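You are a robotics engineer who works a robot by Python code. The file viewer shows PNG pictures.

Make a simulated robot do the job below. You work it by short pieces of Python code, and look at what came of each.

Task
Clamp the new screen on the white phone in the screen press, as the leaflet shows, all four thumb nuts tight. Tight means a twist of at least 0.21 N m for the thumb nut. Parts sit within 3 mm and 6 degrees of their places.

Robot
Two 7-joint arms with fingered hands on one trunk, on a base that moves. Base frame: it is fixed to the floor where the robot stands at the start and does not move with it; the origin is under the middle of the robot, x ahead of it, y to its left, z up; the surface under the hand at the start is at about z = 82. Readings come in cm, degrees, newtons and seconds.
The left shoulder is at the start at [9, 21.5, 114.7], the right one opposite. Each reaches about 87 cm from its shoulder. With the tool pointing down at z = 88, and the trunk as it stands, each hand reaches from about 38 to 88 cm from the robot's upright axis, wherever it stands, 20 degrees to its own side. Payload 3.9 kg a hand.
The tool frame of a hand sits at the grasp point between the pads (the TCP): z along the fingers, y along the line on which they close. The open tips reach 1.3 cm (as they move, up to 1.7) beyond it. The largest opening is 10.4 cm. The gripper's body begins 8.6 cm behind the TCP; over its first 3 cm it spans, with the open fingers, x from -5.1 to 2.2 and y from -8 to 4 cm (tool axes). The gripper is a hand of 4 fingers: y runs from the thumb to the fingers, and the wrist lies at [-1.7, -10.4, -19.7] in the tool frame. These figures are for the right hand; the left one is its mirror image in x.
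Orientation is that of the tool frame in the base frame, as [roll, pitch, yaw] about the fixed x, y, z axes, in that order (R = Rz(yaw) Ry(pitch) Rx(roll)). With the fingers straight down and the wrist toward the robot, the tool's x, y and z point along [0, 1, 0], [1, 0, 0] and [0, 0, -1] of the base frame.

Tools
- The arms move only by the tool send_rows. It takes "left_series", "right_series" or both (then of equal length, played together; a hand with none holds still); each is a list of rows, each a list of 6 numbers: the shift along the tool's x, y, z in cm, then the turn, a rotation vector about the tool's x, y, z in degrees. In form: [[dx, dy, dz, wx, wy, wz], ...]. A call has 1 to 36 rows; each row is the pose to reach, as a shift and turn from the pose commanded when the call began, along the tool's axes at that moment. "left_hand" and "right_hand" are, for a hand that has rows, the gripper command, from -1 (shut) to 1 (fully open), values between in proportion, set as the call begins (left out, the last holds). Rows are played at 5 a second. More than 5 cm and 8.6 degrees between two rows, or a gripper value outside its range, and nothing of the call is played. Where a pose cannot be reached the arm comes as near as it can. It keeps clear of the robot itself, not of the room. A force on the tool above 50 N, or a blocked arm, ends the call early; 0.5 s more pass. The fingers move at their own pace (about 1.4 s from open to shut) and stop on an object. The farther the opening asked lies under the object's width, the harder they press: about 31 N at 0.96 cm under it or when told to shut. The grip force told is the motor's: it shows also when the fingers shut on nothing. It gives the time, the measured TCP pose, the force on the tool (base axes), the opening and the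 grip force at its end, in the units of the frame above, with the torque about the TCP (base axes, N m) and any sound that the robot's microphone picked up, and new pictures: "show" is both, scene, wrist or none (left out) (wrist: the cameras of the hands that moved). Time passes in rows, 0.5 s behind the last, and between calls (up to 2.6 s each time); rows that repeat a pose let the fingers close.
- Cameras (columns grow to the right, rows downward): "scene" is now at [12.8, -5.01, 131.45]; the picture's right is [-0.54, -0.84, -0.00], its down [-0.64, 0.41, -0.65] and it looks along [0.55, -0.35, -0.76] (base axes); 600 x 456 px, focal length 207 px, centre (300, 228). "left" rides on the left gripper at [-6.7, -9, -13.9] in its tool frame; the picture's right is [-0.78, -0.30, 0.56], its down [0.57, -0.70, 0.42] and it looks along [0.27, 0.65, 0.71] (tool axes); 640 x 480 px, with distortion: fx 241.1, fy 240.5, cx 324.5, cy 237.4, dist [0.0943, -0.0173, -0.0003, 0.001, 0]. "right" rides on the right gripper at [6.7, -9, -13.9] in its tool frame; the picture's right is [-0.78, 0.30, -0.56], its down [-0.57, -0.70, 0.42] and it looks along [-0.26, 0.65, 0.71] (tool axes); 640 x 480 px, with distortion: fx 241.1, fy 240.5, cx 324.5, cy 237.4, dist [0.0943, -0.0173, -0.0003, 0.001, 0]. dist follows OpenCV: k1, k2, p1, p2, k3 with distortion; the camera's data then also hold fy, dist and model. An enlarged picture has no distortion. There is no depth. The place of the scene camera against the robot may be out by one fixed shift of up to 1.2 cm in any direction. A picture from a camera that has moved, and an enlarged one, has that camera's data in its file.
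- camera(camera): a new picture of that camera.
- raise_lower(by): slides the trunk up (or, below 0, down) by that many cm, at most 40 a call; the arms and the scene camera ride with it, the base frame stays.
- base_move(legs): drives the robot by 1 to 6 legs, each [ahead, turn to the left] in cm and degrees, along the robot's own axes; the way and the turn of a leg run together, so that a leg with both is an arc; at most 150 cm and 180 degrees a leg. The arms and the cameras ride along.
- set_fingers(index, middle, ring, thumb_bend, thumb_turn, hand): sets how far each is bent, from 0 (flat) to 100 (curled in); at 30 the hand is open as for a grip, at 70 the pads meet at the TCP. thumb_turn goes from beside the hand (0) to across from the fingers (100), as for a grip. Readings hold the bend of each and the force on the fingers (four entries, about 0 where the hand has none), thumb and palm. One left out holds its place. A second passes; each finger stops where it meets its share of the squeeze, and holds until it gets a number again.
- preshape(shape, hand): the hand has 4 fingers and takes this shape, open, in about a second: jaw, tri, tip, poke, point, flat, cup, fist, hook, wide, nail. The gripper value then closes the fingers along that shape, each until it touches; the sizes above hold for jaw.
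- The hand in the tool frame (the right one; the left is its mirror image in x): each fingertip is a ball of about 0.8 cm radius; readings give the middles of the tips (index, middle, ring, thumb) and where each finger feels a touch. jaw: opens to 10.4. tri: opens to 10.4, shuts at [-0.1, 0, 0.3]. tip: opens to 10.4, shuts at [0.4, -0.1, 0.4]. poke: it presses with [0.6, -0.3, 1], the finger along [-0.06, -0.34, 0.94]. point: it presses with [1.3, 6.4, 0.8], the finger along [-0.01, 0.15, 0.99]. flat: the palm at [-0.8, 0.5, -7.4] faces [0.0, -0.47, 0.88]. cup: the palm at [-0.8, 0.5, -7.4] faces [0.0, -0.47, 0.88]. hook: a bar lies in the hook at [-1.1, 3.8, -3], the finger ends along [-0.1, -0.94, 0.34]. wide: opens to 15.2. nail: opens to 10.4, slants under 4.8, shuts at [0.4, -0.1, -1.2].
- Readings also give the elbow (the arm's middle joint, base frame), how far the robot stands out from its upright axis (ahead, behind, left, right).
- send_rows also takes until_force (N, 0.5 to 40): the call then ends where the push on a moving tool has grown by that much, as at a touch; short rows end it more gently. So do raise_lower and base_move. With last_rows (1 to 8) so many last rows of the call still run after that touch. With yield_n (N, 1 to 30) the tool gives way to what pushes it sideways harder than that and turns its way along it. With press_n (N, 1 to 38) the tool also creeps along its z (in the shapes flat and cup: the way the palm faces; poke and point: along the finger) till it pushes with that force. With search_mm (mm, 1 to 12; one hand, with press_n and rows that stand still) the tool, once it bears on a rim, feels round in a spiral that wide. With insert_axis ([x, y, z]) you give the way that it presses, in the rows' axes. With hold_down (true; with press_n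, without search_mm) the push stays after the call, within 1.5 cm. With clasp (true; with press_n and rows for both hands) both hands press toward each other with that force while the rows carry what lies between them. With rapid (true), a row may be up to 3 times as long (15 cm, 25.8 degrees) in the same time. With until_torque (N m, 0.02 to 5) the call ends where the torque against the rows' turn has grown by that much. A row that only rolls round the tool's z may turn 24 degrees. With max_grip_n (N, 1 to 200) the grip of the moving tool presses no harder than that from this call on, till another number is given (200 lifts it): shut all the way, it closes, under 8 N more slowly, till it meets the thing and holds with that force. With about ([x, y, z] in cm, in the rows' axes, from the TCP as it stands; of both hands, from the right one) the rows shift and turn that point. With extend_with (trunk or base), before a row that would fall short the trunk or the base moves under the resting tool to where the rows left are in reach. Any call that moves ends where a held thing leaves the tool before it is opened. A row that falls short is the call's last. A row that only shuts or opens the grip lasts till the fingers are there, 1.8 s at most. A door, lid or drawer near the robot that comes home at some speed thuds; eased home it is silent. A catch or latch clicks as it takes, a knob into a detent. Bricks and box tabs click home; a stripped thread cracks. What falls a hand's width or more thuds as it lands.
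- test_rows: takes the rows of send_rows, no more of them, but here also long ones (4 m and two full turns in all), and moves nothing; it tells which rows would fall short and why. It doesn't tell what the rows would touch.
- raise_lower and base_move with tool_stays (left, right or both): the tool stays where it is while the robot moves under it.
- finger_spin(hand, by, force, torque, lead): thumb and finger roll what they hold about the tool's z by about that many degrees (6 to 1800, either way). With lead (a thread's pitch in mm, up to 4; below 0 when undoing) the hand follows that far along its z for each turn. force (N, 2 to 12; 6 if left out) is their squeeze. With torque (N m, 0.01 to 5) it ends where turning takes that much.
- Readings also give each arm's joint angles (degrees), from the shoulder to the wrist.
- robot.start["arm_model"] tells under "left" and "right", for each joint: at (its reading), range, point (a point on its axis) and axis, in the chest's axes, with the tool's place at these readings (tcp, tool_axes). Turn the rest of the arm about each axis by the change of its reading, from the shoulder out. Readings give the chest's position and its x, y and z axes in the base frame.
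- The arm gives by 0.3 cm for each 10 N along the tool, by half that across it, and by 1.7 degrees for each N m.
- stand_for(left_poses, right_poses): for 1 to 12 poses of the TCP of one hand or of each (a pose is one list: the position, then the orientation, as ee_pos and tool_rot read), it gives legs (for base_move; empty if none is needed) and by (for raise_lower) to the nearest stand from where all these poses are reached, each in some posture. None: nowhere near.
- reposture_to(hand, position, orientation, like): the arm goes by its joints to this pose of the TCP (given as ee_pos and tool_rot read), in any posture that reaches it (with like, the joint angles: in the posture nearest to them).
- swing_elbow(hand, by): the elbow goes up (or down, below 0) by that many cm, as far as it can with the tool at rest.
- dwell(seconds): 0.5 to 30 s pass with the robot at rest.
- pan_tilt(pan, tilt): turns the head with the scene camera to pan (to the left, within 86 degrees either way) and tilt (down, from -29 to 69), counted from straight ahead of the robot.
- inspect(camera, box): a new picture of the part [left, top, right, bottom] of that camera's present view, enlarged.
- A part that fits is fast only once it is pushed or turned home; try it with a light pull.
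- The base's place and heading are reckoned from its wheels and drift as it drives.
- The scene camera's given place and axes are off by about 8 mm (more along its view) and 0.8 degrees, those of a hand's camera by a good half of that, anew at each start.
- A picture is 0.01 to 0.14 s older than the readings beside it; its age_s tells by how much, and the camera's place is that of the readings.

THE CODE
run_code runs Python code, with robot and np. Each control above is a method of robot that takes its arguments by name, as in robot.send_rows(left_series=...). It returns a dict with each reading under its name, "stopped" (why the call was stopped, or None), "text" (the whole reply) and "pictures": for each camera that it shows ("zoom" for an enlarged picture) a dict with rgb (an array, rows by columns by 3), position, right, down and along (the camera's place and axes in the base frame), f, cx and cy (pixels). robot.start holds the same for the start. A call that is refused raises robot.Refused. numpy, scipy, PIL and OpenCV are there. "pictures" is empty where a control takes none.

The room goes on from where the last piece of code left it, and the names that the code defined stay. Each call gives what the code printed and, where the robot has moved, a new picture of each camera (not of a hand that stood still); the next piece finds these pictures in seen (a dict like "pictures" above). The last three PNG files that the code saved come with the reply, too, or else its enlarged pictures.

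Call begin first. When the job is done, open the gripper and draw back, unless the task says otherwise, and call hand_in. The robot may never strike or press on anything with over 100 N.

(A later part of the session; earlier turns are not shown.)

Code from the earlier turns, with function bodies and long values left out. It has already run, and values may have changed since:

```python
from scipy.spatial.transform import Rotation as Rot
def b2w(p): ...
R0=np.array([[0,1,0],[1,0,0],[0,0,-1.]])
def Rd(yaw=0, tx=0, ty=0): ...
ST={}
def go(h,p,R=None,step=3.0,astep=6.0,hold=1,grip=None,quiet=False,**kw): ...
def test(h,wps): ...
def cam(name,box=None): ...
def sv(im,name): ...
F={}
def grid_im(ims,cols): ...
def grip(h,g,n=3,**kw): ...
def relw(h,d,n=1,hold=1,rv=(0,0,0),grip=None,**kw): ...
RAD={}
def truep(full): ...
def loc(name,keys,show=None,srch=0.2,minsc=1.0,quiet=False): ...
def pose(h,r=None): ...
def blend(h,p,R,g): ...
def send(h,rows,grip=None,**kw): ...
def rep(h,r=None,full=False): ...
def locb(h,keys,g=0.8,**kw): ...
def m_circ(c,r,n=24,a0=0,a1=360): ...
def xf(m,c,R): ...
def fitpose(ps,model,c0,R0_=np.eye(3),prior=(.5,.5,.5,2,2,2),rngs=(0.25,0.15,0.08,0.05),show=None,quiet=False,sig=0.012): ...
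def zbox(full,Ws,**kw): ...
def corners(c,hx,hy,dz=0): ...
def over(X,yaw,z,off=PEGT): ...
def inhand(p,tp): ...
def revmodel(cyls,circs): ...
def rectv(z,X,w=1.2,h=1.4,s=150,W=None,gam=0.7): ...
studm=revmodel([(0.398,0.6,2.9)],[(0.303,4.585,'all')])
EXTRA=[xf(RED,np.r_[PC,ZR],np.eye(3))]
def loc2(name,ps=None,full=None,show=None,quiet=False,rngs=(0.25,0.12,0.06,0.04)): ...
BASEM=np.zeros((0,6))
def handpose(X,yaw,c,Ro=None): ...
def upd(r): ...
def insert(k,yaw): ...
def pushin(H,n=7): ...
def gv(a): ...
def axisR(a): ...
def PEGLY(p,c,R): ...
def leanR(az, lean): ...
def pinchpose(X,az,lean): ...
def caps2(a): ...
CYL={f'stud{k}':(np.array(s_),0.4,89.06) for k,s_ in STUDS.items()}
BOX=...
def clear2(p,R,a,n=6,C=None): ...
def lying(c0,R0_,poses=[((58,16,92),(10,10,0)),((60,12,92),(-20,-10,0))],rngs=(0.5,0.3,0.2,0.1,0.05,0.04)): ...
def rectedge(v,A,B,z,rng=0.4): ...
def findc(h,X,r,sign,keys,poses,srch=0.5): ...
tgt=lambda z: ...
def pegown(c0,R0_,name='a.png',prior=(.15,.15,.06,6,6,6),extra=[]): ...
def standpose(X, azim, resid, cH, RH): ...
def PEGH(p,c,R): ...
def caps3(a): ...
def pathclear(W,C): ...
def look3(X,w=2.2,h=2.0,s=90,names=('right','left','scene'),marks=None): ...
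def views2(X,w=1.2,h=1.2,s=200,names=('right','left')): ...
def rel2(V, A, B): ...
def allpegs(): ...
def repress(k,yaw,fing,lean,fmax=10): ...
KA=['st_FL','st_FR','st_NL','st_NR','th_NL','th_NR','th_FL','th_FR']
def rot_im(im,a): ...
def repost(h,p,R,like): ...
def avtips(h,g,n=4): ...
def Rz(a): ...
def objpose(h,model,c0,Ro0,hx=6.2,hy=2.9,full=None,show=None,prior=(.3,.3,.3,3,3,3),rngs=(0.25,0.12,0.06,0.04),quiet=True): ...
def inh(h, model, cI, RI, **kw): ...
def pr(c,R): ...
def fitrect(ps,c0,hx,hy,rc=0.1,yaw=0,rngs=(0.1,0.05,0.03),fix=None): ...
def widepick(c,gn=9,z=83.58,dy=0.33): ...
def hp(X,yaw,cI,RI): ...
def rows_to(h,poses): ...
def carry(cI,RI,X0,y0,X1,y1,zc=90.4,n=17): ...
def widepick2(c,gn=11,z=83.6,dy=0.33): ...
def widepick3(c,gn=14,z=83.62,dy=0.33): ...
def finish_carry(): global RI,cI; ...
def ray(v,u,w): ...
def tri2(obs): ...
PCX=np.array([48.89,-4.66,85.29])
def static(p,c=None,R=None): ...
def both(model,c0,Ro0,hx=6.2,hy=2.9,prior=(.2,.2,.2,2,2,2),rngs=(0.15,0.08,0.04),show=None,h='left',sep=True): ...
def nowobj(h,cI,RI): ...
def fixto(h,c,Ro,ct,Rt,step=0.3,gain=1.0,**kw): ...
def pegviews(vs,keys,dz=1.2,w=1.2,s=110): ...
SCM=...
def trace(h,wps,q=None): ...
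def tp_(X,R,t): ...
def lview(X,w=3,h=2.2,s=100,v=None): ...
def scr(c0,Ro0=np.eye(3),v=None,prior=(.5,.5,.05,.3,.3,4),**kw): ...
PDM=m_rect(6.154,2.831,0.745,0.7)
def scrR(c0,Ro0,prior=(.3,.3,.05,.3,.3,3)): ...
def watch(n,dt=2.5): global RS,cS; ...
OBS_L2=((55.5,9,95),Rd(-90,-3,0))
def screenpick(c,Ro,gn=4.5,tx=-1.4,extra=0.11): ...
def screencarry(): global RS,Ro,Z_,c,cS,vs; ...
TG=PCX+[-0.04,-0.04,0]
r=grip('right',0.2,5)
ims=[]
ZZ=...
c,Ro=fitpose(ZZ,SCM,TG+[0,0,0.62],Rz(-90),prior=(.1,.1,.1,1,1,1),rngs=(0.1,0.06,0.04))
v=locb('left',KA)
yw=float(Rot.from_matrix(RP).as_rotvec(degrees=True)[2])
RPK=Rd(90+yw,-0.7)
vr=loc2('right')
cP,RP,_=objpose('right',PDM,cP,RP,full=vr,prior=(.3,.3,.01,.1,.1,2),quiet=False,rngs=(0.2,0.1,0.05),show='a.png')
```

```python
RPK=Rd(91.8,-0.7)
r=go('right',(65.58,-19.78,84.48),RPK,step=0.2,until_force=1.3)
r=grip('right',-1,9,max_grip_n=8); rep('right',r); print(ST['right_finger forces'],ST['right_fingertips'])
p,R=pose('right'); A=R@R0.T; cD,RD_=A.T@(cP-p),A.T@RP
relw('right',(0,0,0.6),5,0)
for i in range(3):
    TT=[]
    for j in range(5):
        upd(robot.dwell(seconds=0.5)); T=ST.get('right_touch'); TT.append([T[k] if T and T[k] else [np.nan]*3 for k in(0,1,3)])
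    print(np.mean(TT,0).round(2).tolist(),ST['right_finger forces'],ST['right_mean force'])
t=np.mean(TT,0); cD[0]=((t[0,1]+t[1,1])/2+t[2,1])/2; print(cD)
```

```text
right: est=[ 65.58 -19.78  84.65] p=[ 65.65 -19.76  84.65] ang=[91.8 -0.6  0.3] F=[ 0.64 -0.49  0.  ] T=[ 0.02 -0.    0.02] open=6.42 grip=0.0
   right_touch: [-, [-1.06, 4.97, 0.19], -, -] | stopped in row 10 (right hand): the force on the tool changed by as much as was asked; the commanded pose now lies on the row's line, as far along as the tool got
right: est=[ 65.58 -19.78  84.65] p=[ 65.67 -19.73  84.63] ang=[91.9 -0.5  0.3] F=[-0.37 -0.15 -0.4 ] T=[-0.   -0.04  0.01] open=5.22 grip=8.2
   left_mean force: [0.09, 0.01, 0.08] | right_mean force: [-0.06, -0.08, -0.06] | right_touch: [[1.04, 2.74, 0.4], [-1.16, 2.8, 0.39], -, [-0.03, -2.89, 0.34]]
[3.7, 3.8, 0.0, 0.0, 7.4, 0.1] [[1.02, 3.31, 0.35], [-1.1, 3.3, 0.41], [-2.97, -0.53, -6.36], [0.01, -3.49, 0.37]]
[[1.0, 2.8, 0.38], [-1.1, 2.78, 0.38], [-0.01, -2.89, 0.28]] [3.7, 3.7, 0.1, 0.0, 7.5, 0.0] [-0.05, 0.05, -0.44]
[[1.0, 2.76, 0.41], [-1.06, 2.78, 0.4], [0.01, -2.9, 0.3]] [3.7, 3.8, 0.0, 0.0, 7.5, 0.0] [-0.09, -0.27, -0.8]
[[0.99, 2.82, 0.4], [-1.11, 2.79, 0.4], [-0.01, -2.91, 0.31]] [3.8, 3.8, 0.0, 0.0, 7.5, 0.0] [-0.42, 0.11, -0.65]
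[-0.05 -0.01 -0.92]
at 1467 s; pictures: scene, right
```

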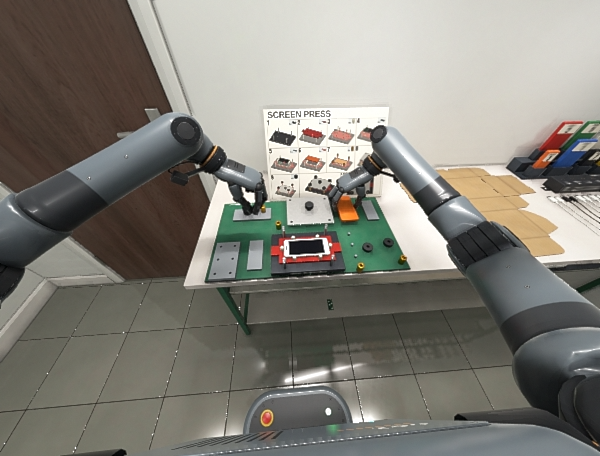

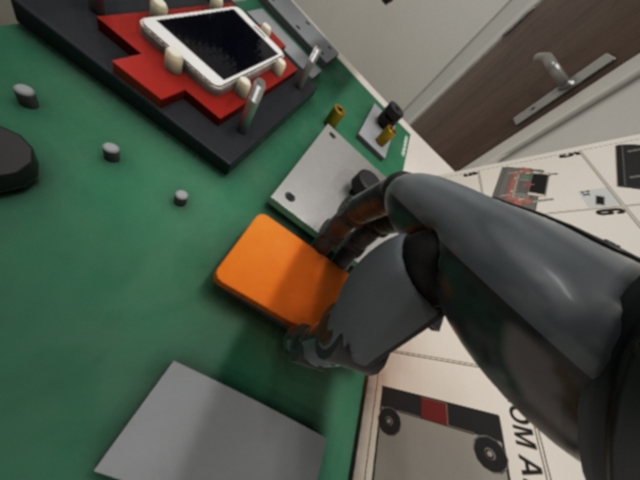

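```python
relw('right',(0,-1.1,0),3,0); r=relw('right',(0,0,-0.7),8,0,until_force=1.3); print(r['stopped'] is not None,pose('right')[0])
grip('right',0.2,4); p=pose('right')[0]; go('right',(p[0],p[1]-0.03,84.46),None,step=0.1,quiet=True,until_force=1.5)
vr=loc2('right'); blend('right',*vr['true'],0.7)
cP,RP,_=objpose('right',PDM,cP+[0,-1.1,0],RP,full=vr,prior=(.3,.3,.01,.1,.1,2),quiet=False,rngs=(0.2,0.1,0.05))
r=grip('right',-1,9,max_grip_n=8); rep('right',r)
p,R=pose('right'); A=R@R0.T; cD,RD_=A.T@(cP-p),A.T@RP
relw('right',(0,0,0.6),5,0); TT=[]
for j in range(5):
    upd(robot.dwell(seconds=0.5)); T=ST.get('right_touch'); TT.append([T[k] if T and T[k] else [np.nan]*3 for k in(0,1,3)])
t=np.mean(TT,0); print(t); cD[0]=((t[0,1]+t[1,1])/2+t[2,1])/2; print(cD)
if t[2,2]<0.38 and t[:2,2].max()<0.47:
    X0=nowobj('right',cD,RD_)[0]; X1=PCX+[-0.0,-0.02,2.3]; P=[]
    for s in(0.1,0.3,0.55,0.8): P.append(hp(np.r_[X0[:2],X0[2]+s*(91.3-X0[2])],1.8,cD,RD_))
    for i in range(1,19):
        u=i/18; s=0.5*u+0.5*(0.5-0.5*np.cos(np.pi*u)); P.append(hp(np.r_[X0[:2]+s*(X1[:2]-X0[:2]),91.3],1.8-91.8*s,cD,RD_))
    for z in(90.6,89.6,88.6,87.8,87.3): P.append(hp(np.r_[X1[:2],z],-90,cD,RD_))
    r=send('right',rows_to('right',P)); rep('right',r)
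    c,Ro,vs,Z_=both(PDM,*nowobj('right',cD,RD_),h='right',rngs=(0.2,0.1,0.06,0.04),show='a.png',prior=(.15,.15,.15,1.5,1.5,1.5)); print(nowobj('right',cD,RD_)[0]-PCX)
```

```text
False [ 65.59 -20.88  84.57]
  loc2 right adj [ 0.01 -0.07  0.09 -0.13 -0.09 -0.02] inl 640 / 1016 [ 65.71 -20.94  84.53] [91.77 -0.48  0.15]
  fit [ 65.61 -20.85  83.75] rot [0.31 0.19 0.96] inl 193 / 200 sd [0.   0.01 0.01 0.08 0.09 0.08]
right: est=[ 65.68 -20.94  84.51] p=[ 65.7  -21.04  84.44] ang=[91.9 -0.5  0.3] F=[-0.59 -0.14  0.9 ] T=[0.04 0.03 0.01] open=5.17 grip=7.6
   left_mean force: [-0.24, 0.0, -0.16] | right_mean force: [0.04, 0.03, 0.02] | right_touch: [[0.95, 2.8, 0.4], [-1.11, 2.71, 0.4], -, [0.02, -2.93, 0.3]]
[[ 1.01  2.79  0.39]
 [-1.12  2.68  0.41]
 [ 0.02 -2.89  0.3 ]]
[-0.08  0.07 -0.76]
right: est=[48.96 -4.77 88.06] p=[48.96 -4.81 88.06] ang=[ 0.9 -0.2  0. ] F=[ 0.41  0.06 -1.2 ] T=[0.   0.02 0.01] open=5.17 grip=8.2
   right_touch: [[0.99, 2.77, 0.34], [-1.15, 2.69, 0.45], -, [-0.04, -2.88, 0.32]]
   L    [-0.06  0.13  2.06] [-0.52  0.24 -0.2 ]
   R    [-0.05  0.09  2.02] [-0.11  0.45 -0.02]
   both    [-0.05  0.09  2.03] [-0.16  0.2  -0.16]
[-0.08  0.07  2.01]
at 1484 s; pictures: scene, right, a.png
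```

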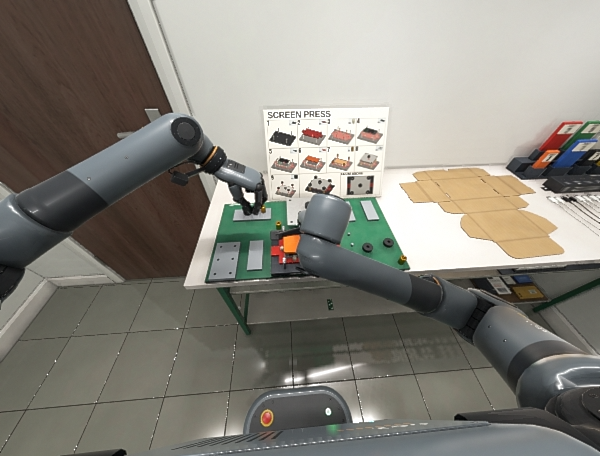

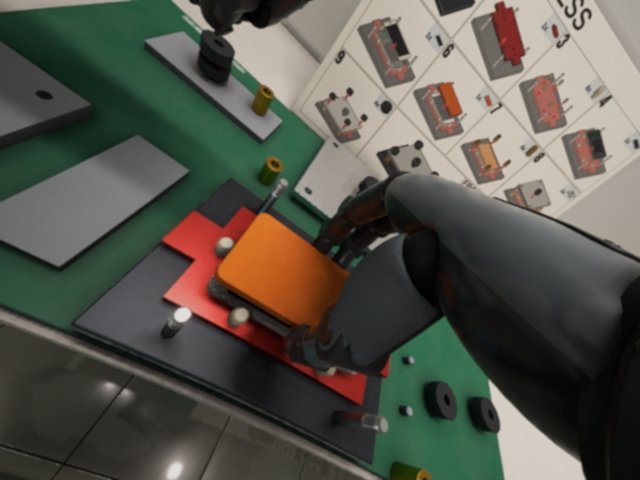

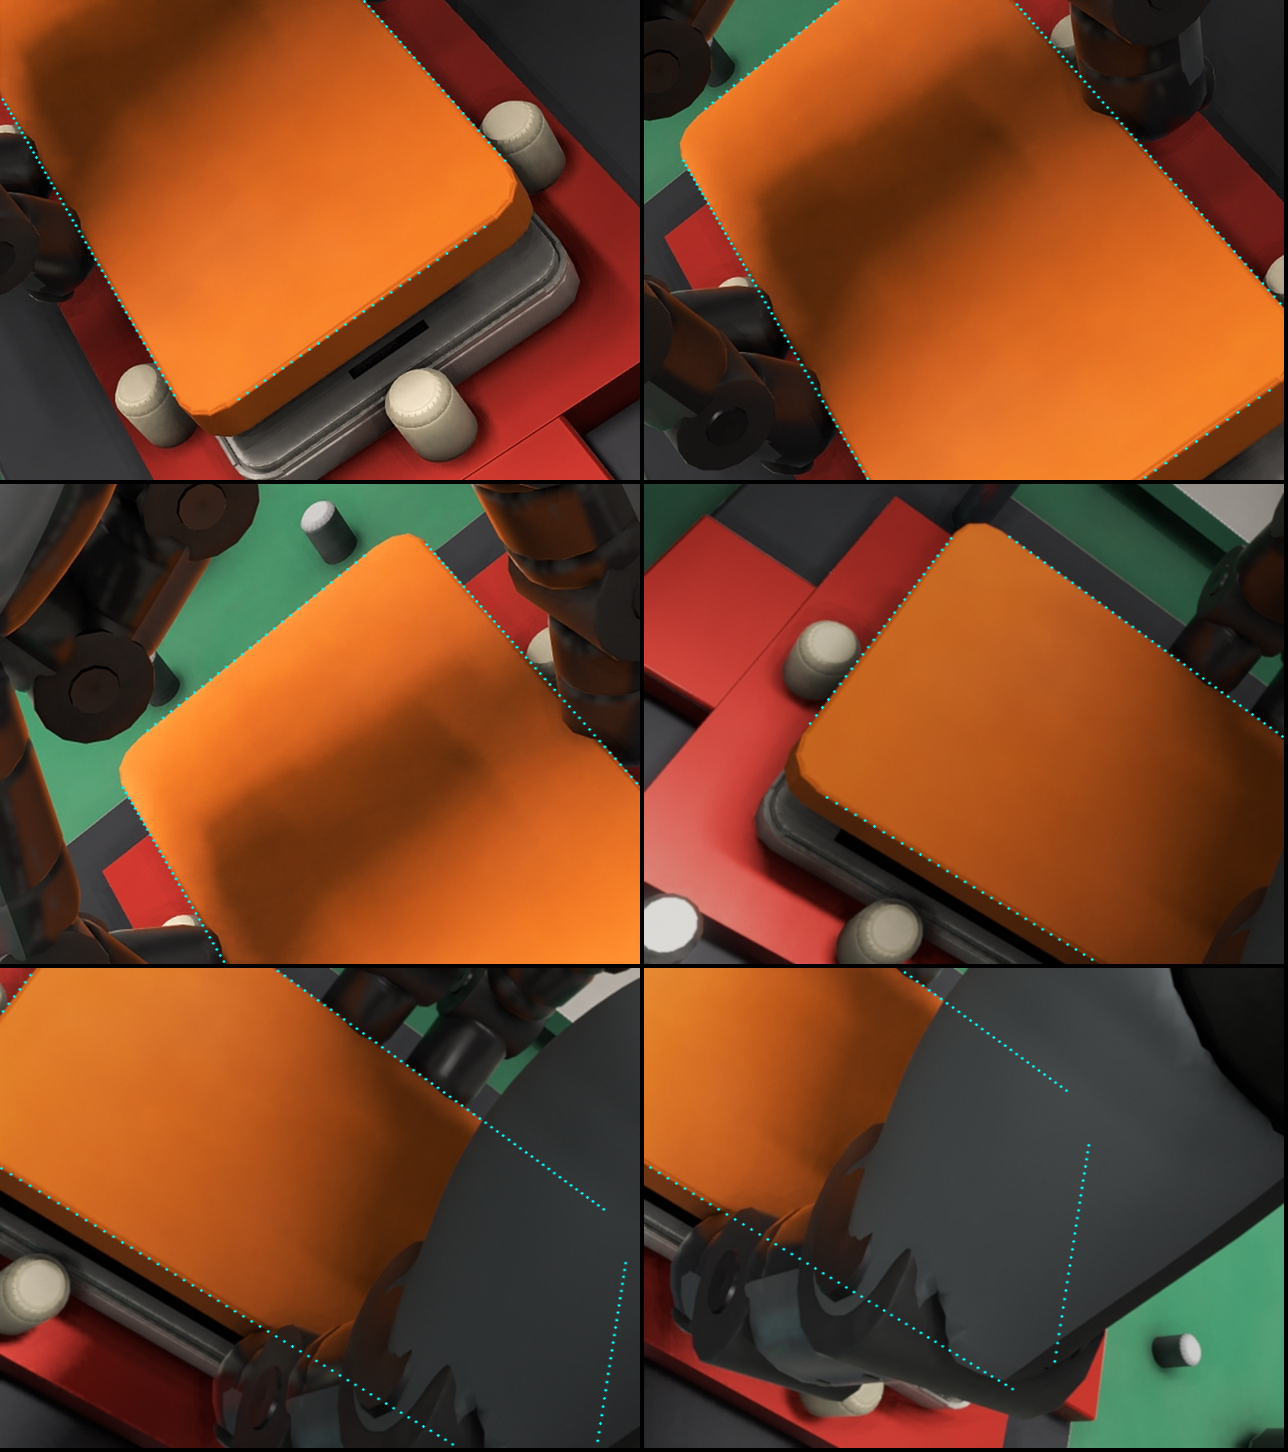

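```python
TP=PCX+[-0.01,-0.01,0]; e=c-TP
relw('right',(-e[0],-e[1],1.5-e[2]),3,1)
c,Ro,vs,Z_=both(PDM,TP+[0,0,1.5],Rz(-90),h='right',rngs=(0.1,0.06,0.04),prior=(.1,.1,.1,1,1,1),sep=False); e=c-TP
relw('right',(-e[0]*.8,-e[1]*.8,0),1,0)
r=relw('right',(0,0,-0.85),15,1,until_force=1.5); rep('right',r)
c,Ro,vs,Z_=both(PDM,np.r_[TP[:2],pose('right')[0][2]-0.74],Rz(-90),h='right',rngs=(0.1,0.06,0.04),prior=(.1,.1,.1,1,1,1),sep=False)
if c[2]-PCX[2]<1.08:
    r=grip('right',0.25,5); relw('right',(0,0,2.5),5,1)
    c,Ro,vs,Z_=both(PDM,TP+[0,0,0.87],Rz(-90),h='right',rngs=(0.1,0.06,0.04),prior=(.1,.1,.1,1,1,1),show='a.png')
```

```text
both    [0.01 0.05 1.48] [-0.13  0.29 -0.09]
right: est=[48.93 -4.76 86.87] p=[49.09 -4.83 86.87] ang=[ 0.8 -0.3  0. ] F=[ 0.08 -0.18  0.9 ] T=[ 0.02 -0.    0.01] open=5.17 grip=8.0
   right_touch: [[0.95, 2.74, 0.39], [-1.12, 2.63, 0.36], -, [0.0, -2.85, 0.32]] | stopped in row 14 (right hand): the force on the tool changed by as much as was asked; the commanded pose now lies on the row's line, as far along as the tool got
   both    [-0.01  0.02  0.93] [0.03 0.13 0.02]
   L    [0.   0.15 1.05] [ 0.02  0.42 -0.2 ]
   R    [0.02 0.02 0.87] [ 0.19  0.34 -0.04]
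   both    [-0.01  0.02  0.93] [-0.11  0.13 -0.04]
at 1493 s; pictures: scene, right, a.png
```

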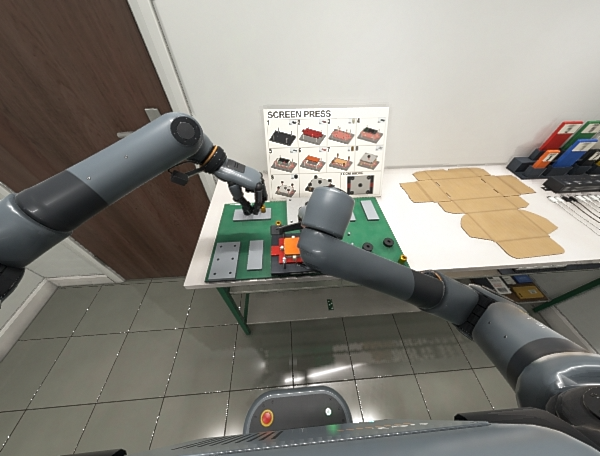

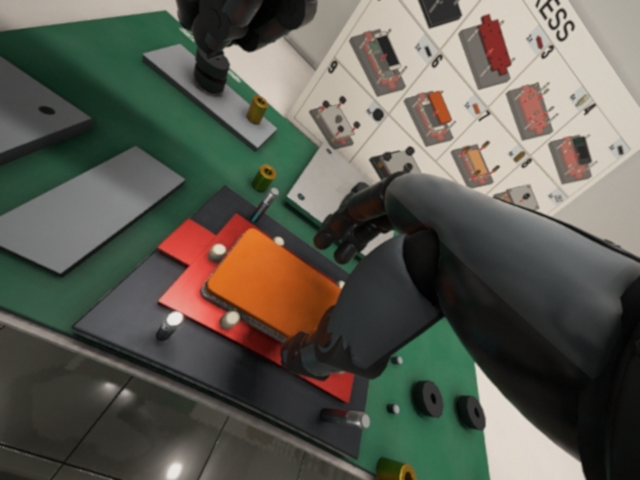

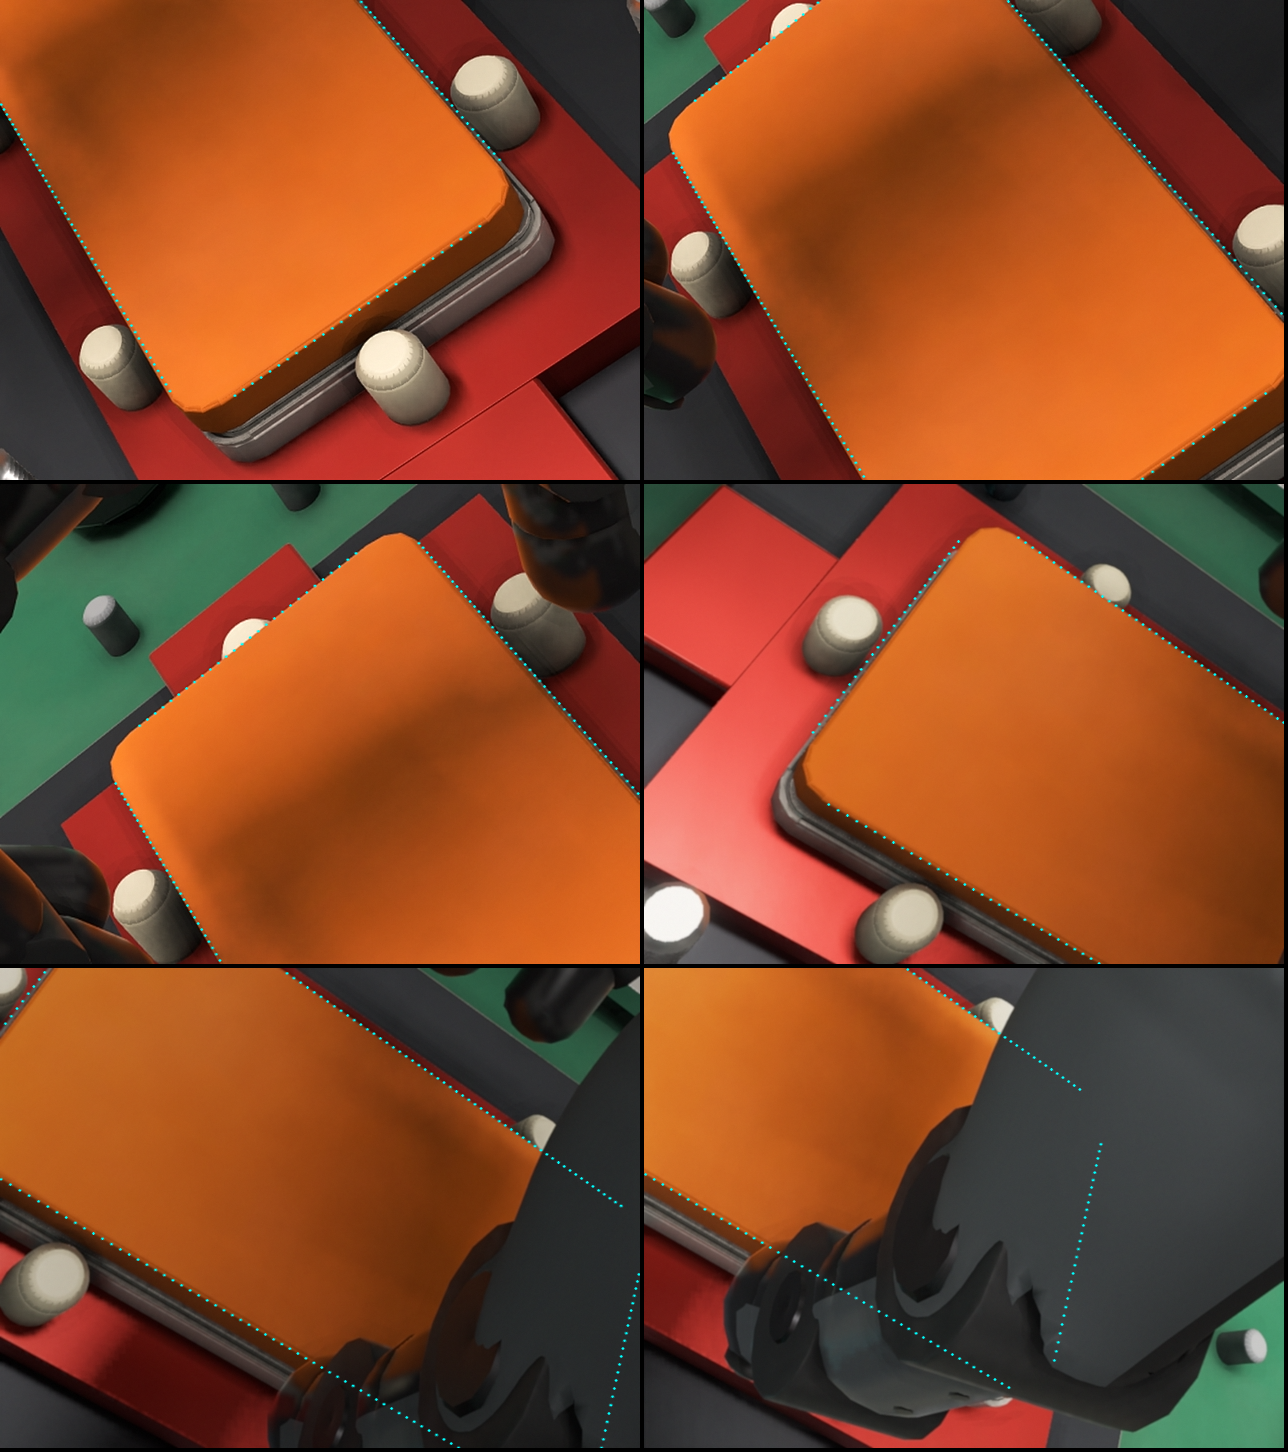

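```python
relw('right',(0,0,5),3,1)
print(RAD); print(len(EXTRA),[e.shape for e in EXTRA],BASEM.shape)
```

```text
{'rh_FL': (0.31, 1), 'rh_FR': (0.31, 1), 'rh_NL': (0.31, 1), 'rh_NR': (0.31, 1), 'rh_L': (0.31, 1), 'rh_R': (0.31, 1), 'rd_L': (0.31, 1), 'rd_R': (0.31, 1), 'th_NL': (0.465, 1), 'th_NR': (0.465, 1), 'th_FL': (0.465, 1), 'th_FR': (0.465, 1), 'st_FL': (0.303, -1), 'st_FR': (0.303, -1), 'st_NL': (0.303, -1), 'st_NR': (0.303, -1), 'dw_L': (0.208, -1), 'dw_R': (0.208, -1), 'sp1': (0.808, -1), 'sp2': (0.808, -1), 'sp3': (0.808, -1), 'sp4': (0.808, -1), 'n1': (0.425, 1), 'n2': (0.425, 1), 'n3': (0.425, 1), 'n4': (0.425, 1), 'knob': (1.29, 0), 'pg1': (0.4, -1), 'pg2': (0.4, -1), 'pg3': (0.4, -1), 'pg4': (0.4, -1), 'pg5': (0.4, -1), 'pg6': (0.4, -1)}
1 [(392, 6)] (0, 6)
at 1494 s; pictures: scene, right
```

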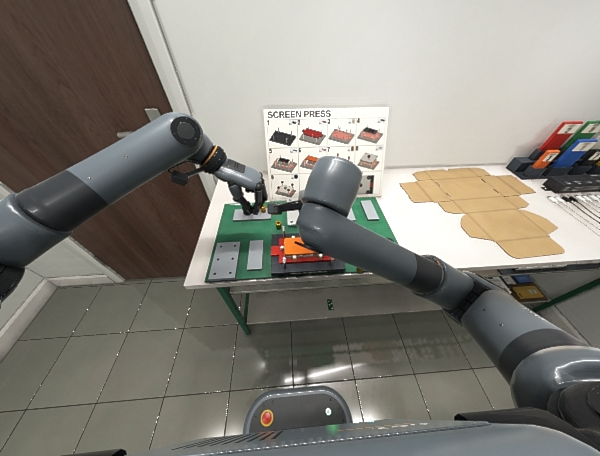

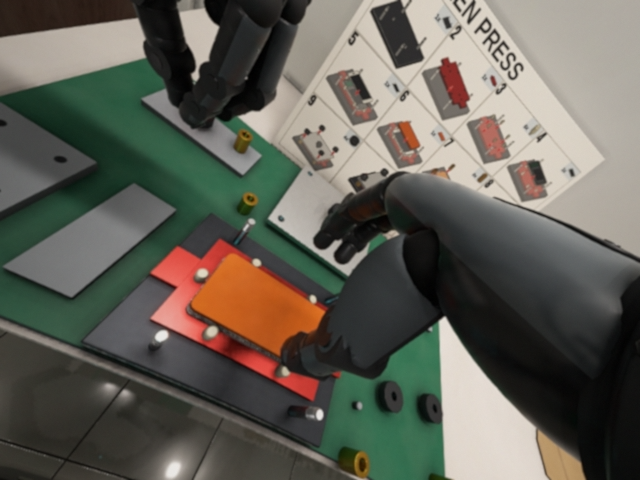

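```python
def capsT(a,h):
    s=1 if h=='left' else -1; C=[]
    C+=[((-s*0.9,a,0.42),(-s*0.9,a+1.0,-1.2),0.88,'idx'),((-s*0.9,a+1.0,-1.2),(-s*1.0,a*0.7+2.7,-3.7),0.92,'idx2'),((-s*1,a*0.7+2.7,-3.7),(-s*1.2,3.5,-8),1.0,'idx3')]
    C+=[((s*1.1,a,0.45),(s*1.1,a+1.6,-0.75),0.88,'mid'),((s*1.1,a+1.6,-0.75),(s*1.1,a*0.7+3.3,-3.3),0.92,'mid2'),((s*1.1,a*0.7+3.3,-3.3),(s*1.1,3.5,-8),1.0,'mid3')]
    C+=[((0,-a,0.35),(0,-a-1.2,-1.8),0.95,'th'),((0,-a-1.2,-1.8),(0,-a*0.7-2.6,-4.8),1.2,'th2'),((0,-a*0.7-2.6,-4.8),(0,-4,-8),1.5,'th3')]
    C+=[((s*3,2.3,-4.0),(s*3,-0.5,-4.2),0.9,'ring'),((s*3,2.3,-4.0),(s*3,3,-8),1.0,'ring2')]
    return C
BOX.pop('phone',None); BOX['pad']=((46.05,51.73),(-10.6,1.3),86.96); BOX['prest']=((46.7,50.3),(4.4+3.2,11.4),83.73); BOX['red']=((44.64,53.14),(-11.96,2.64),85.3); BOX['tab']=((47.3,50.5),(-14.5,5.2),85.3)
CYL['rh_R']=(F['rh_R'][:2],0.5,86.6); CYL['n3']=(F['n3'][:2],1.55,84.5); CYL['n4']=(F['n4'][:2],1.55,84.5); CYL['sp3']=(F['sp3'][:2],0.8,85.4); CYL['sp4']=(F['sp4'][:2],0.8,85.4)
def clr(h,X,yaw,z,a,skip=(),off=(0.15,0.12)):
    o=(off[0]*(1 if h=='left' else -1),off[1]); p,R=over(np.array(X),yaw,z,o)
    return [q for q in clear2(p,R,a,40,capsT(a,h)) if q[2] not in skip][0]
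for h,k,st in[('right','sp4','FR'),('right','sp3','NR'),('left','sp2','FL'),('left','sp1','NL')]:
    ys=(0,30,60,90,110) if h=='right' else (20,0,-30,-60,-90,-110)
    print(h,k,[(y,)+clr(h,F[k],y,F[k][2]-0.2,2.1,(k,)) for y in ys])
    print('   ',st,[(y,)+clr(h,F['st_'+st],y,87.5,2.0,('stud'+st,)) for y in ys])
```

```text
right sp4 [(0, 0.84, 'mid', 'mat'), (30, 0.84, 'mid', 'mat'), (60, 0.84, 'mid', 'mat'), (90, 0.84, 'mid', 'mat'), (110, 0.84, 'mid', 'mat')]
    FR [(0, -0.45, 'th', 'pad'), (30, 0.41, 'th', 'pad'), (60, 0.76, 'idx', 'rh_FR'), (90, -0.01, 'idx', 'rh_FR'), (110, 0.07, 'idx', 'pad')]
right sp3 [(0, 0.87, 'mid', 'mat'), (30, 0.87, 'mid', 'mat'), (60, 0.75, 'idx', 'base'), (90, 0.48, 'mid', 'base'), (110, 0.39, 'mid', 'base')]
    NR [(0, -0.25, 'idx', 'pad'), (30, -0.51, 'mid', 'pad'), (60, -0.17, 'mid', 'pad'), (90, 0.02, 'mid', 'rh_NR'), (110, 0.5, 'mid', 'rh_NR')]
left sp2 [(20, -0.24, 'th3', 'studFL'), (0, 0.16, 'th3', 'studFL'), (-30, 0.11, 'idx', 'top'), (-60, -0.22, 'idx', 'top'), (-90, -0.2, 'mid', 'top'), (-110, -0.31, 'mid', 'top')]
    FL [(20, -0.29, 'th', 'pad'), (0, -0.45, 'th', 'pad'), (-30, 0.41, 'th', 'pad'), (-60, 0.77, 'idx', 'rh_FL'), (-90, 0.0, 'idx', 'rh_FL'), (-110, 0.07, 'idx', 'pad')]
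left sp1 [(20, 0.94, 'mid', 'rest'), (0, 0.95, 'mid', 'rest'), (-30, 0.97, 'idx', 'rest'), (-60, 0.2, 'th2', 'n1'), (-90, -0.25, 'th2', 'n1'), (-110, 0.28, 'th2', 'n1')]
    NL [(20, -0.44, 'idx', 'pad'), (0, -0.25, 'idx', 'pad'), (-30, -0.51, 'mid', 'pad'), (-60, -0.17, 'mid', 'pad'), (-90, 0.03, 'mid', 'rh_NL'), (-110, 0.5, 'mid', 'rh_NL')]
at 1494 s; pictures: none, as the robot has not moved
```

```python
OTH={'left':'right','right':'left'}
def sgn(h): return 1 if h=='left' else -1
SPM=revmodel([(0.8,0.08,1.15)],[(0.8,0.0,'near')])
SPALL=revmodel([(0.8,0.0,2.45)],[(0.8,0.0,'near'),(0.8,2.45,'all'),(0.45,2.45,'all')])
def locany(h,keys=None):
    try:
        v=loc2(h,quiet=True)
    except Exception as e:
        v=loc(h,keys or KA,quiet=True)
    return v
def pickspacer(h,k,yaw,a=2.0,gn=5):
    off=(0.15*sgn(h),0.12) if h=='left' else (-0.05,0.05); X=F[k].copy(); p=pose(h)[0]
    go(h,(p[0],p[1],max(p[2],93)),None,quiet=True,grip=gv(a)); go(h,*over(X,yaw,93,off),quiet=True)
    p,R=over(X,yaw,X[2]+3.2,off); go(h,p-R@[sgn(h)*-1.0,1.0,0],R,quiet=True,step=1.5)
    v=locany(h); blend(h,*v['true'],0.8); z=zbox(v,corners(X-[0,0,2.5],1.2,1.2,2.7),pad=0,minw=30)
    c,Ro=fitpose([z],SPALL,X-[0,0,2.45],prior=(.3,.3,.02,.5,.5,.01),rngs=(0.25,0.12,0.06,0.04)); X=c+[0,0,2.45]
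    im=rectv(z,c+[0,0,1.3],1.8,2,100,W=xf(SPALL(z,c,Ro),c,Ro)[::2])
    go(h,*over(X,yaw,X[2]+1.6,off),quiet=True,step=0.8,until_force=2); v=locany(h); blend(h,*v['true'],0.7)
    r=go(h,*over(X,yaw,X[2]-0.2,off),quiet=True,step=0.3,until_force=1.5)
    sv(im,'a.png')
    if r['stopped']: return False
    r=grip(h,-1,10,max_grip_n=gn); ff=ST[h+'_finger forces']; print('  grip',ST.get(h+'_touch'),ff,ST[h+'_mean force'])
    if min(ff[0],ff[1],ff[4])<0.7: return False
    r=relw(h,(0,0,1.4),8,0,until_force=3)
    if r['stopped']: rep(h,r); return False
    relw(h,(0,0,92.8-pose(h)[0][2]),5,1); print('  held',ST.get(h+'_touch'),ST[h+'_finger forces']); return True
def showO(h,p,yaw,off,w=1.4):
    if p is not None: go(h,p,Rd(yaw),quiet=True,hold=2)
    vo=loc2(h,quiet=True); blend(h,*vo['true'],0.8); vb=loc2(OTH[h],quiet=True)
    X=vo['true'][0]+vo['true'][1]@R0.T@np.array(off)
    return inhand(zbox(vb,corners(X-[0,0,w],w,w,2*w),pad=0,minw=30),vo['true'])
def measspacer(h,p,yaws):
    c0=np.array([0.1,0.15 if h=='left' else 0.05,-2.25]); As=[showO(h,p,y,c0+[0,0,0.7]) for y in yaws]
    c,Ro=fitpose(As,SPM,c0,prior=(.3,.3,.2,4,4,.01),rngs=(0.25,0.15,0.08,0.04))
    sv(grid_im([rectv(a,c+[0,0,1.0],1.7,1.6,120,W=xf(SPALL(a,c,Ro),c,Ro)[::2]) for a in As],len(As)),'b.png'); print('  ',ST.get(h+'_touch'),ST[h+'_finger forces']); return c,Ro
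OBS_L3=((54,9,93),Rd(-90,-25,0)); go('left',*OBS_L3,quiet=True)
print(test('right',[((46,-22,94),Rd(45)),over(F['sp4'],60,85.1,(0,0)),over(F['sp4'],60,93,(0,0)),((49,-11,93),Rd(0)),((49,-11,93),Rd(60)),over(F['st_FR'],60,87,(0,0)),over(F['st_FR'],60,93,(0,0)),over(F['sp3'],60,93,(0,0)),over(F['sp3'],60,85.1,(0,0)),over(F['sp3'],60,93,(0,0)),over(F['st_NR'],110,93,(0,0)),over(F['st_NR'],110,87,(0,0))]).split('\n')[0])
```

```text
every row is in reach
at 1495 s; pictures: scene, left
```

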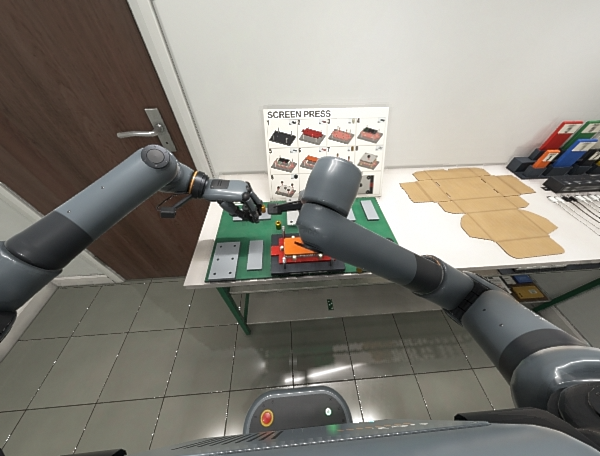

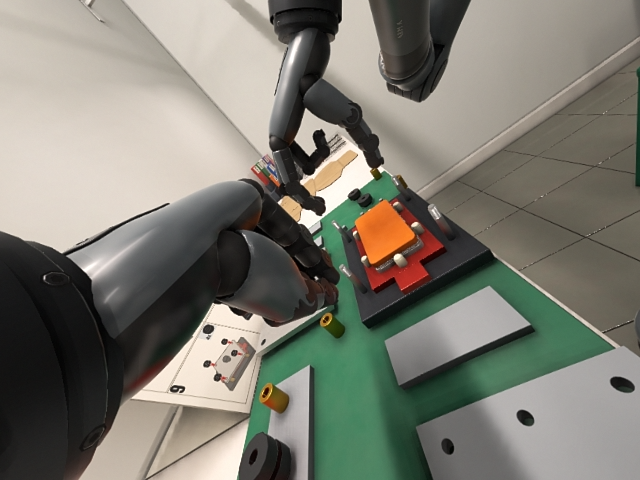

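```python
OBS_L3=((56.5,9,93),Rd(-90,-25,0)); go('left',*OBS_L3,quiet=True)
EXTRA.append(xf(PDM,PCX+[-0.01,0.0,0.91],Rz(-90))[::2])
go('right',(46,-20,94),Rd(45),quiet=True)
if pickspacer('right','sp4',60):
    cs,Rs=measspacer('right',(48.5,-8,94),(5,65))
```

```text
fit [ 43.98 -30.99  82.86] rot [-0.54  1.06  0.  ] inl 186 / 277 sd [0.01 0.01 0.02 0.17 0.18 0.01]
  grip [[0.39, 0.81, 0.47], [-0.68, 0.7, 0.27], None, [-0.1, -0.71, 0.34]] [3.0, 1.5, 0.0, 0.1, 3.9, 0.1] [0.12, -0.04, -0.1]
  held [[0.46, 0.8, 0.34], [-0.66, 0.7, 0.28], None, [-0.07, -0.7, 0.33]] [3.3, 1.4, 0.0, 0.0, 4.0, 0.0]
  fit [ 0.07 -0.15 -2.17] rot [-2.16  1.9   0.  ] inl 165 / 176 sd [0.01 0.01 0.01 0.65 0.6  0.01]
   [[0.33, 0.83, 0.35], [-0.56, 0.72, 0.34], None, [-0.07, -0.67, 0.27]] [2.9, 1.6, 0.0, 0.0, 3.6, 0.0]
at 1517 s; pictures: scene, right, left, a.png, b.png
```

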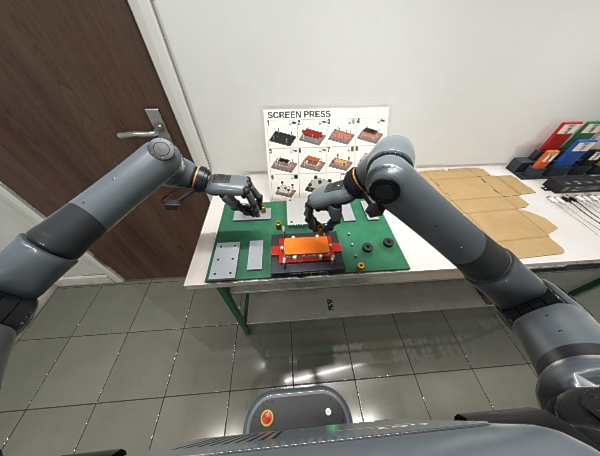

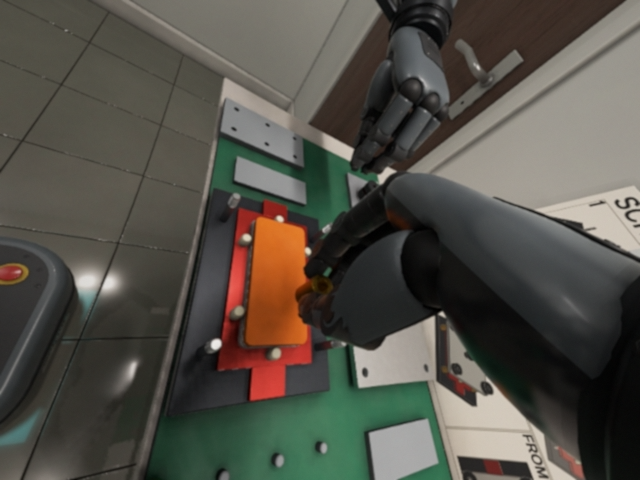

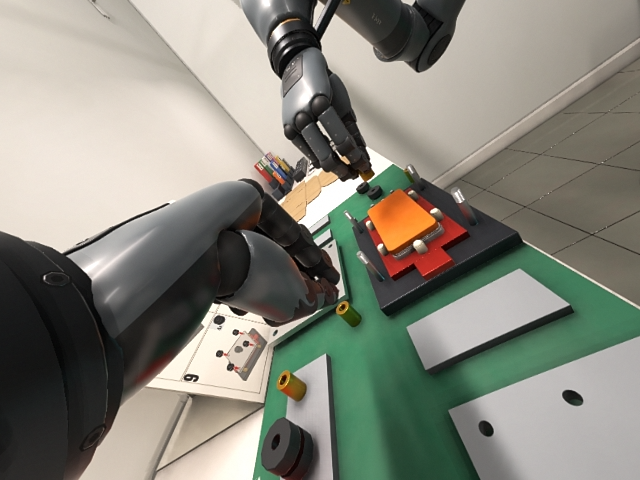

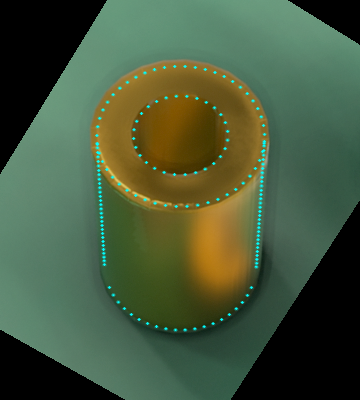

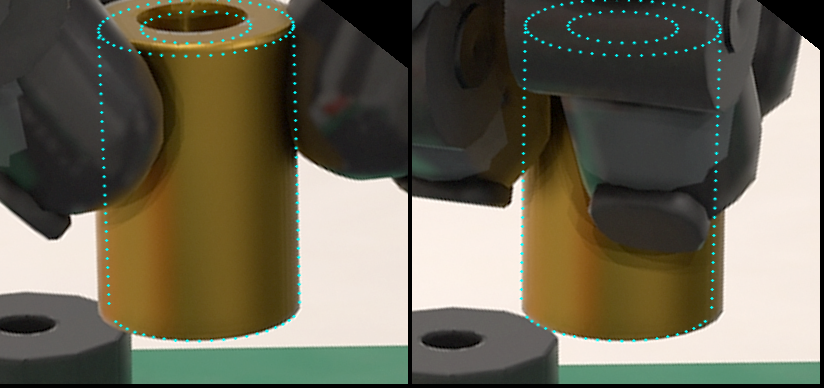

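```python
RSP=0.845
SPM=revmodel([(RSP,0.12,1.1)],[(RSP-0.03,0.0,'near')])
SPALL=revmodel([(RSP,0.05,2.43)],[(RSP-0.03,0.0,'near'),(RSP,2.44,'all'),(0.45,2.49,'all')])
SPOWN=revmodel([],[(0.45,2.49,'all'),(RSP,2.44,'far')])
def ownv(h,off,w=1.6):
    f=cam(h); f['adj']=np.zeros(6); tp=truep(f); X=tp[0]+tp[1]@R0.T@np.array(off); z=zbox(f,corners(X-[0,0,w],w*.8,w*.8,2*w),pad=0,minw=30); q=inhand(z,tp); q['own']=True; return q
def measspacer(h,p,yaws):
    c0=np.array([0.1,0.15 if h=='left' else -0.1,-2.2]); As=[showO(h,p,y,c0+[0,0,1.0]) for y in yaws]
    c,Ro=fitpose(As,SPM,c0,prior=(.3,.3,.2,4,4,.01),rngs=(0.25,0.15,0.08,0.04))
    As.append(ownv(h,c+[0,0,1.4]))
    c2,Ro2=fitpose(As,lambda p,c,R:(SPOWN if p.get('own') else SPM)(p,c,R),c,Ro,prior=(.1,.1,.1,2,2,.01),rngs=(0.1,0.06,0.04))
    sv(grid_im([rectv(a,c2+[0,0,1.2],1.6,1.7,120,W=xf(SPALL(a,c2,Ro2),c2,Ro2)[::2]) for a in As],len(As)),'b.png'); print('  ',ST.get(h+'_touch'),ST[h+'_finger forces']); return c2,Ro2
cs,Rs=measspacer('right',(48.5,-8,94),(5,60))
```

```text
fit [ 0.18  0.01 -2.18] rot [1.55 0.77 0.  ] inl 170 / 170 sd [0.01 0.01 0.01 0.71 0.6  0.01]
  fit [ 0.17  0.01 -2.17] rot [ 1.57  1.53 -0.01] inl 247 / 258 sd [0.01 0.01 0.   0.24 0.21 0.01]
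   [[0.44, 0.81, 0.41], [-0.61, 0.69, 0.37], None, [-0.04, -0.58, 0.31]] [3.4, 1.6, 0.1, 0.0, 4.2, 0.0]
at 1523 s; pictures: scene, right, b.png
```

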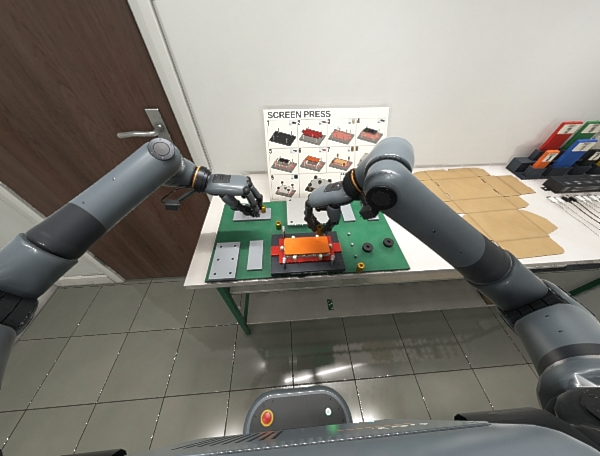

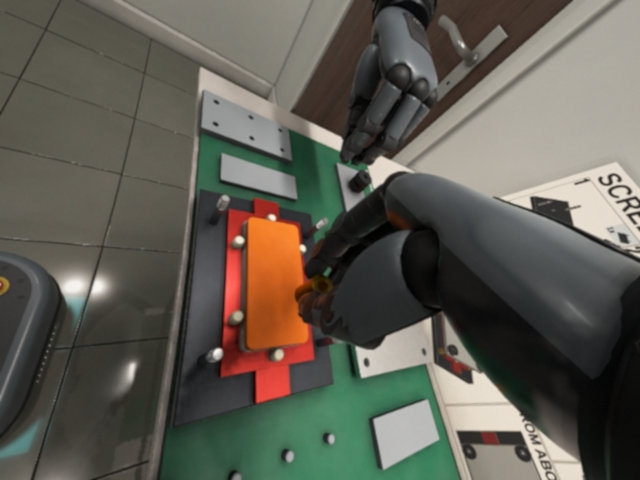

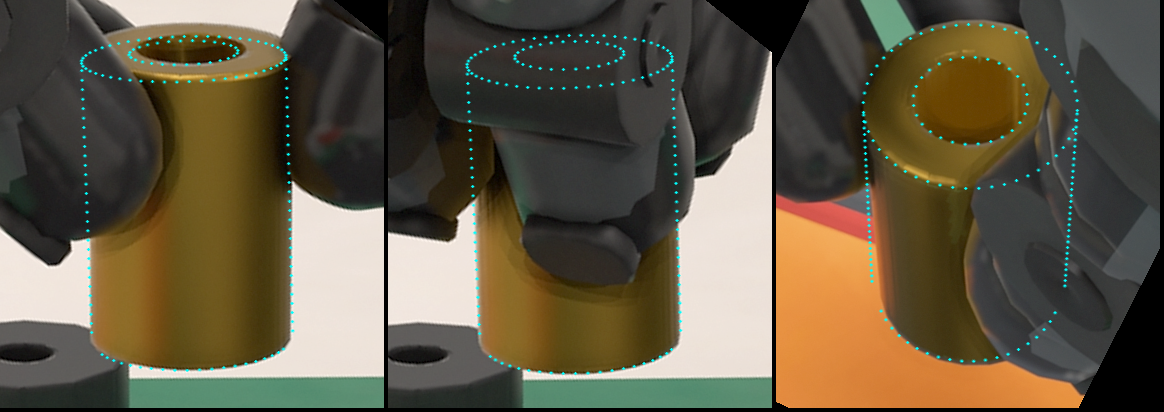

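```python
Rs=Rot.from_rotvec([1.4,0.9,0],degrees=True).as_matrix()
def hoverS(h,S,cs,Rs,model=None,allm=None,dz=0.6,name='a.png'):
    model=model or SPM; allm=allm or SPALL
    vo=loc2(h,quiet=True); blend(h,*vo['true'],0.9); vb=loc2(OTH[h],quiet=True)
    A=vo['true'][1]@R0.T; X=vo['true'][0]+A@cs
    zb=zbox(vb,corners(S-[0,0,1.5],1.5,1.5,4.5),pad=0,minw=30); zo=zbox(vo,corners(S-[0,0,1.5],1.5,1.5,4.5),pad=0,minw=30)
    c,Ro=fitpose([zb],model,X,A@Rs,prior=(.08,.08,.08,.7,.7,.01),rngs=(0.15,0.08,0.04),quiet=True)
    s2,_=fitpose([zb],studm,np.r_[S[:2],84.47],prior=(.05,.05,.05,.01,.01,.01),rngs=(0.1,0.05),quiet=True); ds=s2-np.r_[S[:2],84.47]
    e=c-S-ds
    print('  by hand',X-S,' by cams',e,'stud res',ds,'tilt',np.degrees([-Ro[1,2],Ro[0,2]]))
    sv(grid_im([rectv(z,S+[0,0,dz],1.8,2.0,110,W=np.vstack([xf(allm(z,c,Ro),c,Ro)[::2],m_circ(S,.3)])) for z in(zb,zo)],2),name); return e
def approachS(h,st,yaw,cs,Rs):
    S=F['st_'+st]; go(h,*handpose(S+[0,0,2.2],yaw,cs,Rs),quiet=True)
    r=go(h,*handpose(S+[0,0,0.45],yaw,cs,Rs),quiet=True,step=0.6,until_force=2)
    e=hoverS(h,S,cs,Rs); relw(h,(-e[0],-e[1],0.2-e[2]),2,2); return hoverS(h,S,cs,Rs)
e=approachS('right','FR',60,cs,Rs)
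```

```text
by hand [-0.09  0.02  0.36]  by cams [-0.07 -0.02  0.4 ] stud res [-0.01 -0.01 -0.03] tilt [-0.38  0.11]
  by hand [0.04 0.01 0.22]  by cams [ 0.07 -0.01  0.21] stud res [-0.   -0.03  0.03] tilt [-0.38  0.07]
at 1526 s; pictures: scene, right, a.png
```

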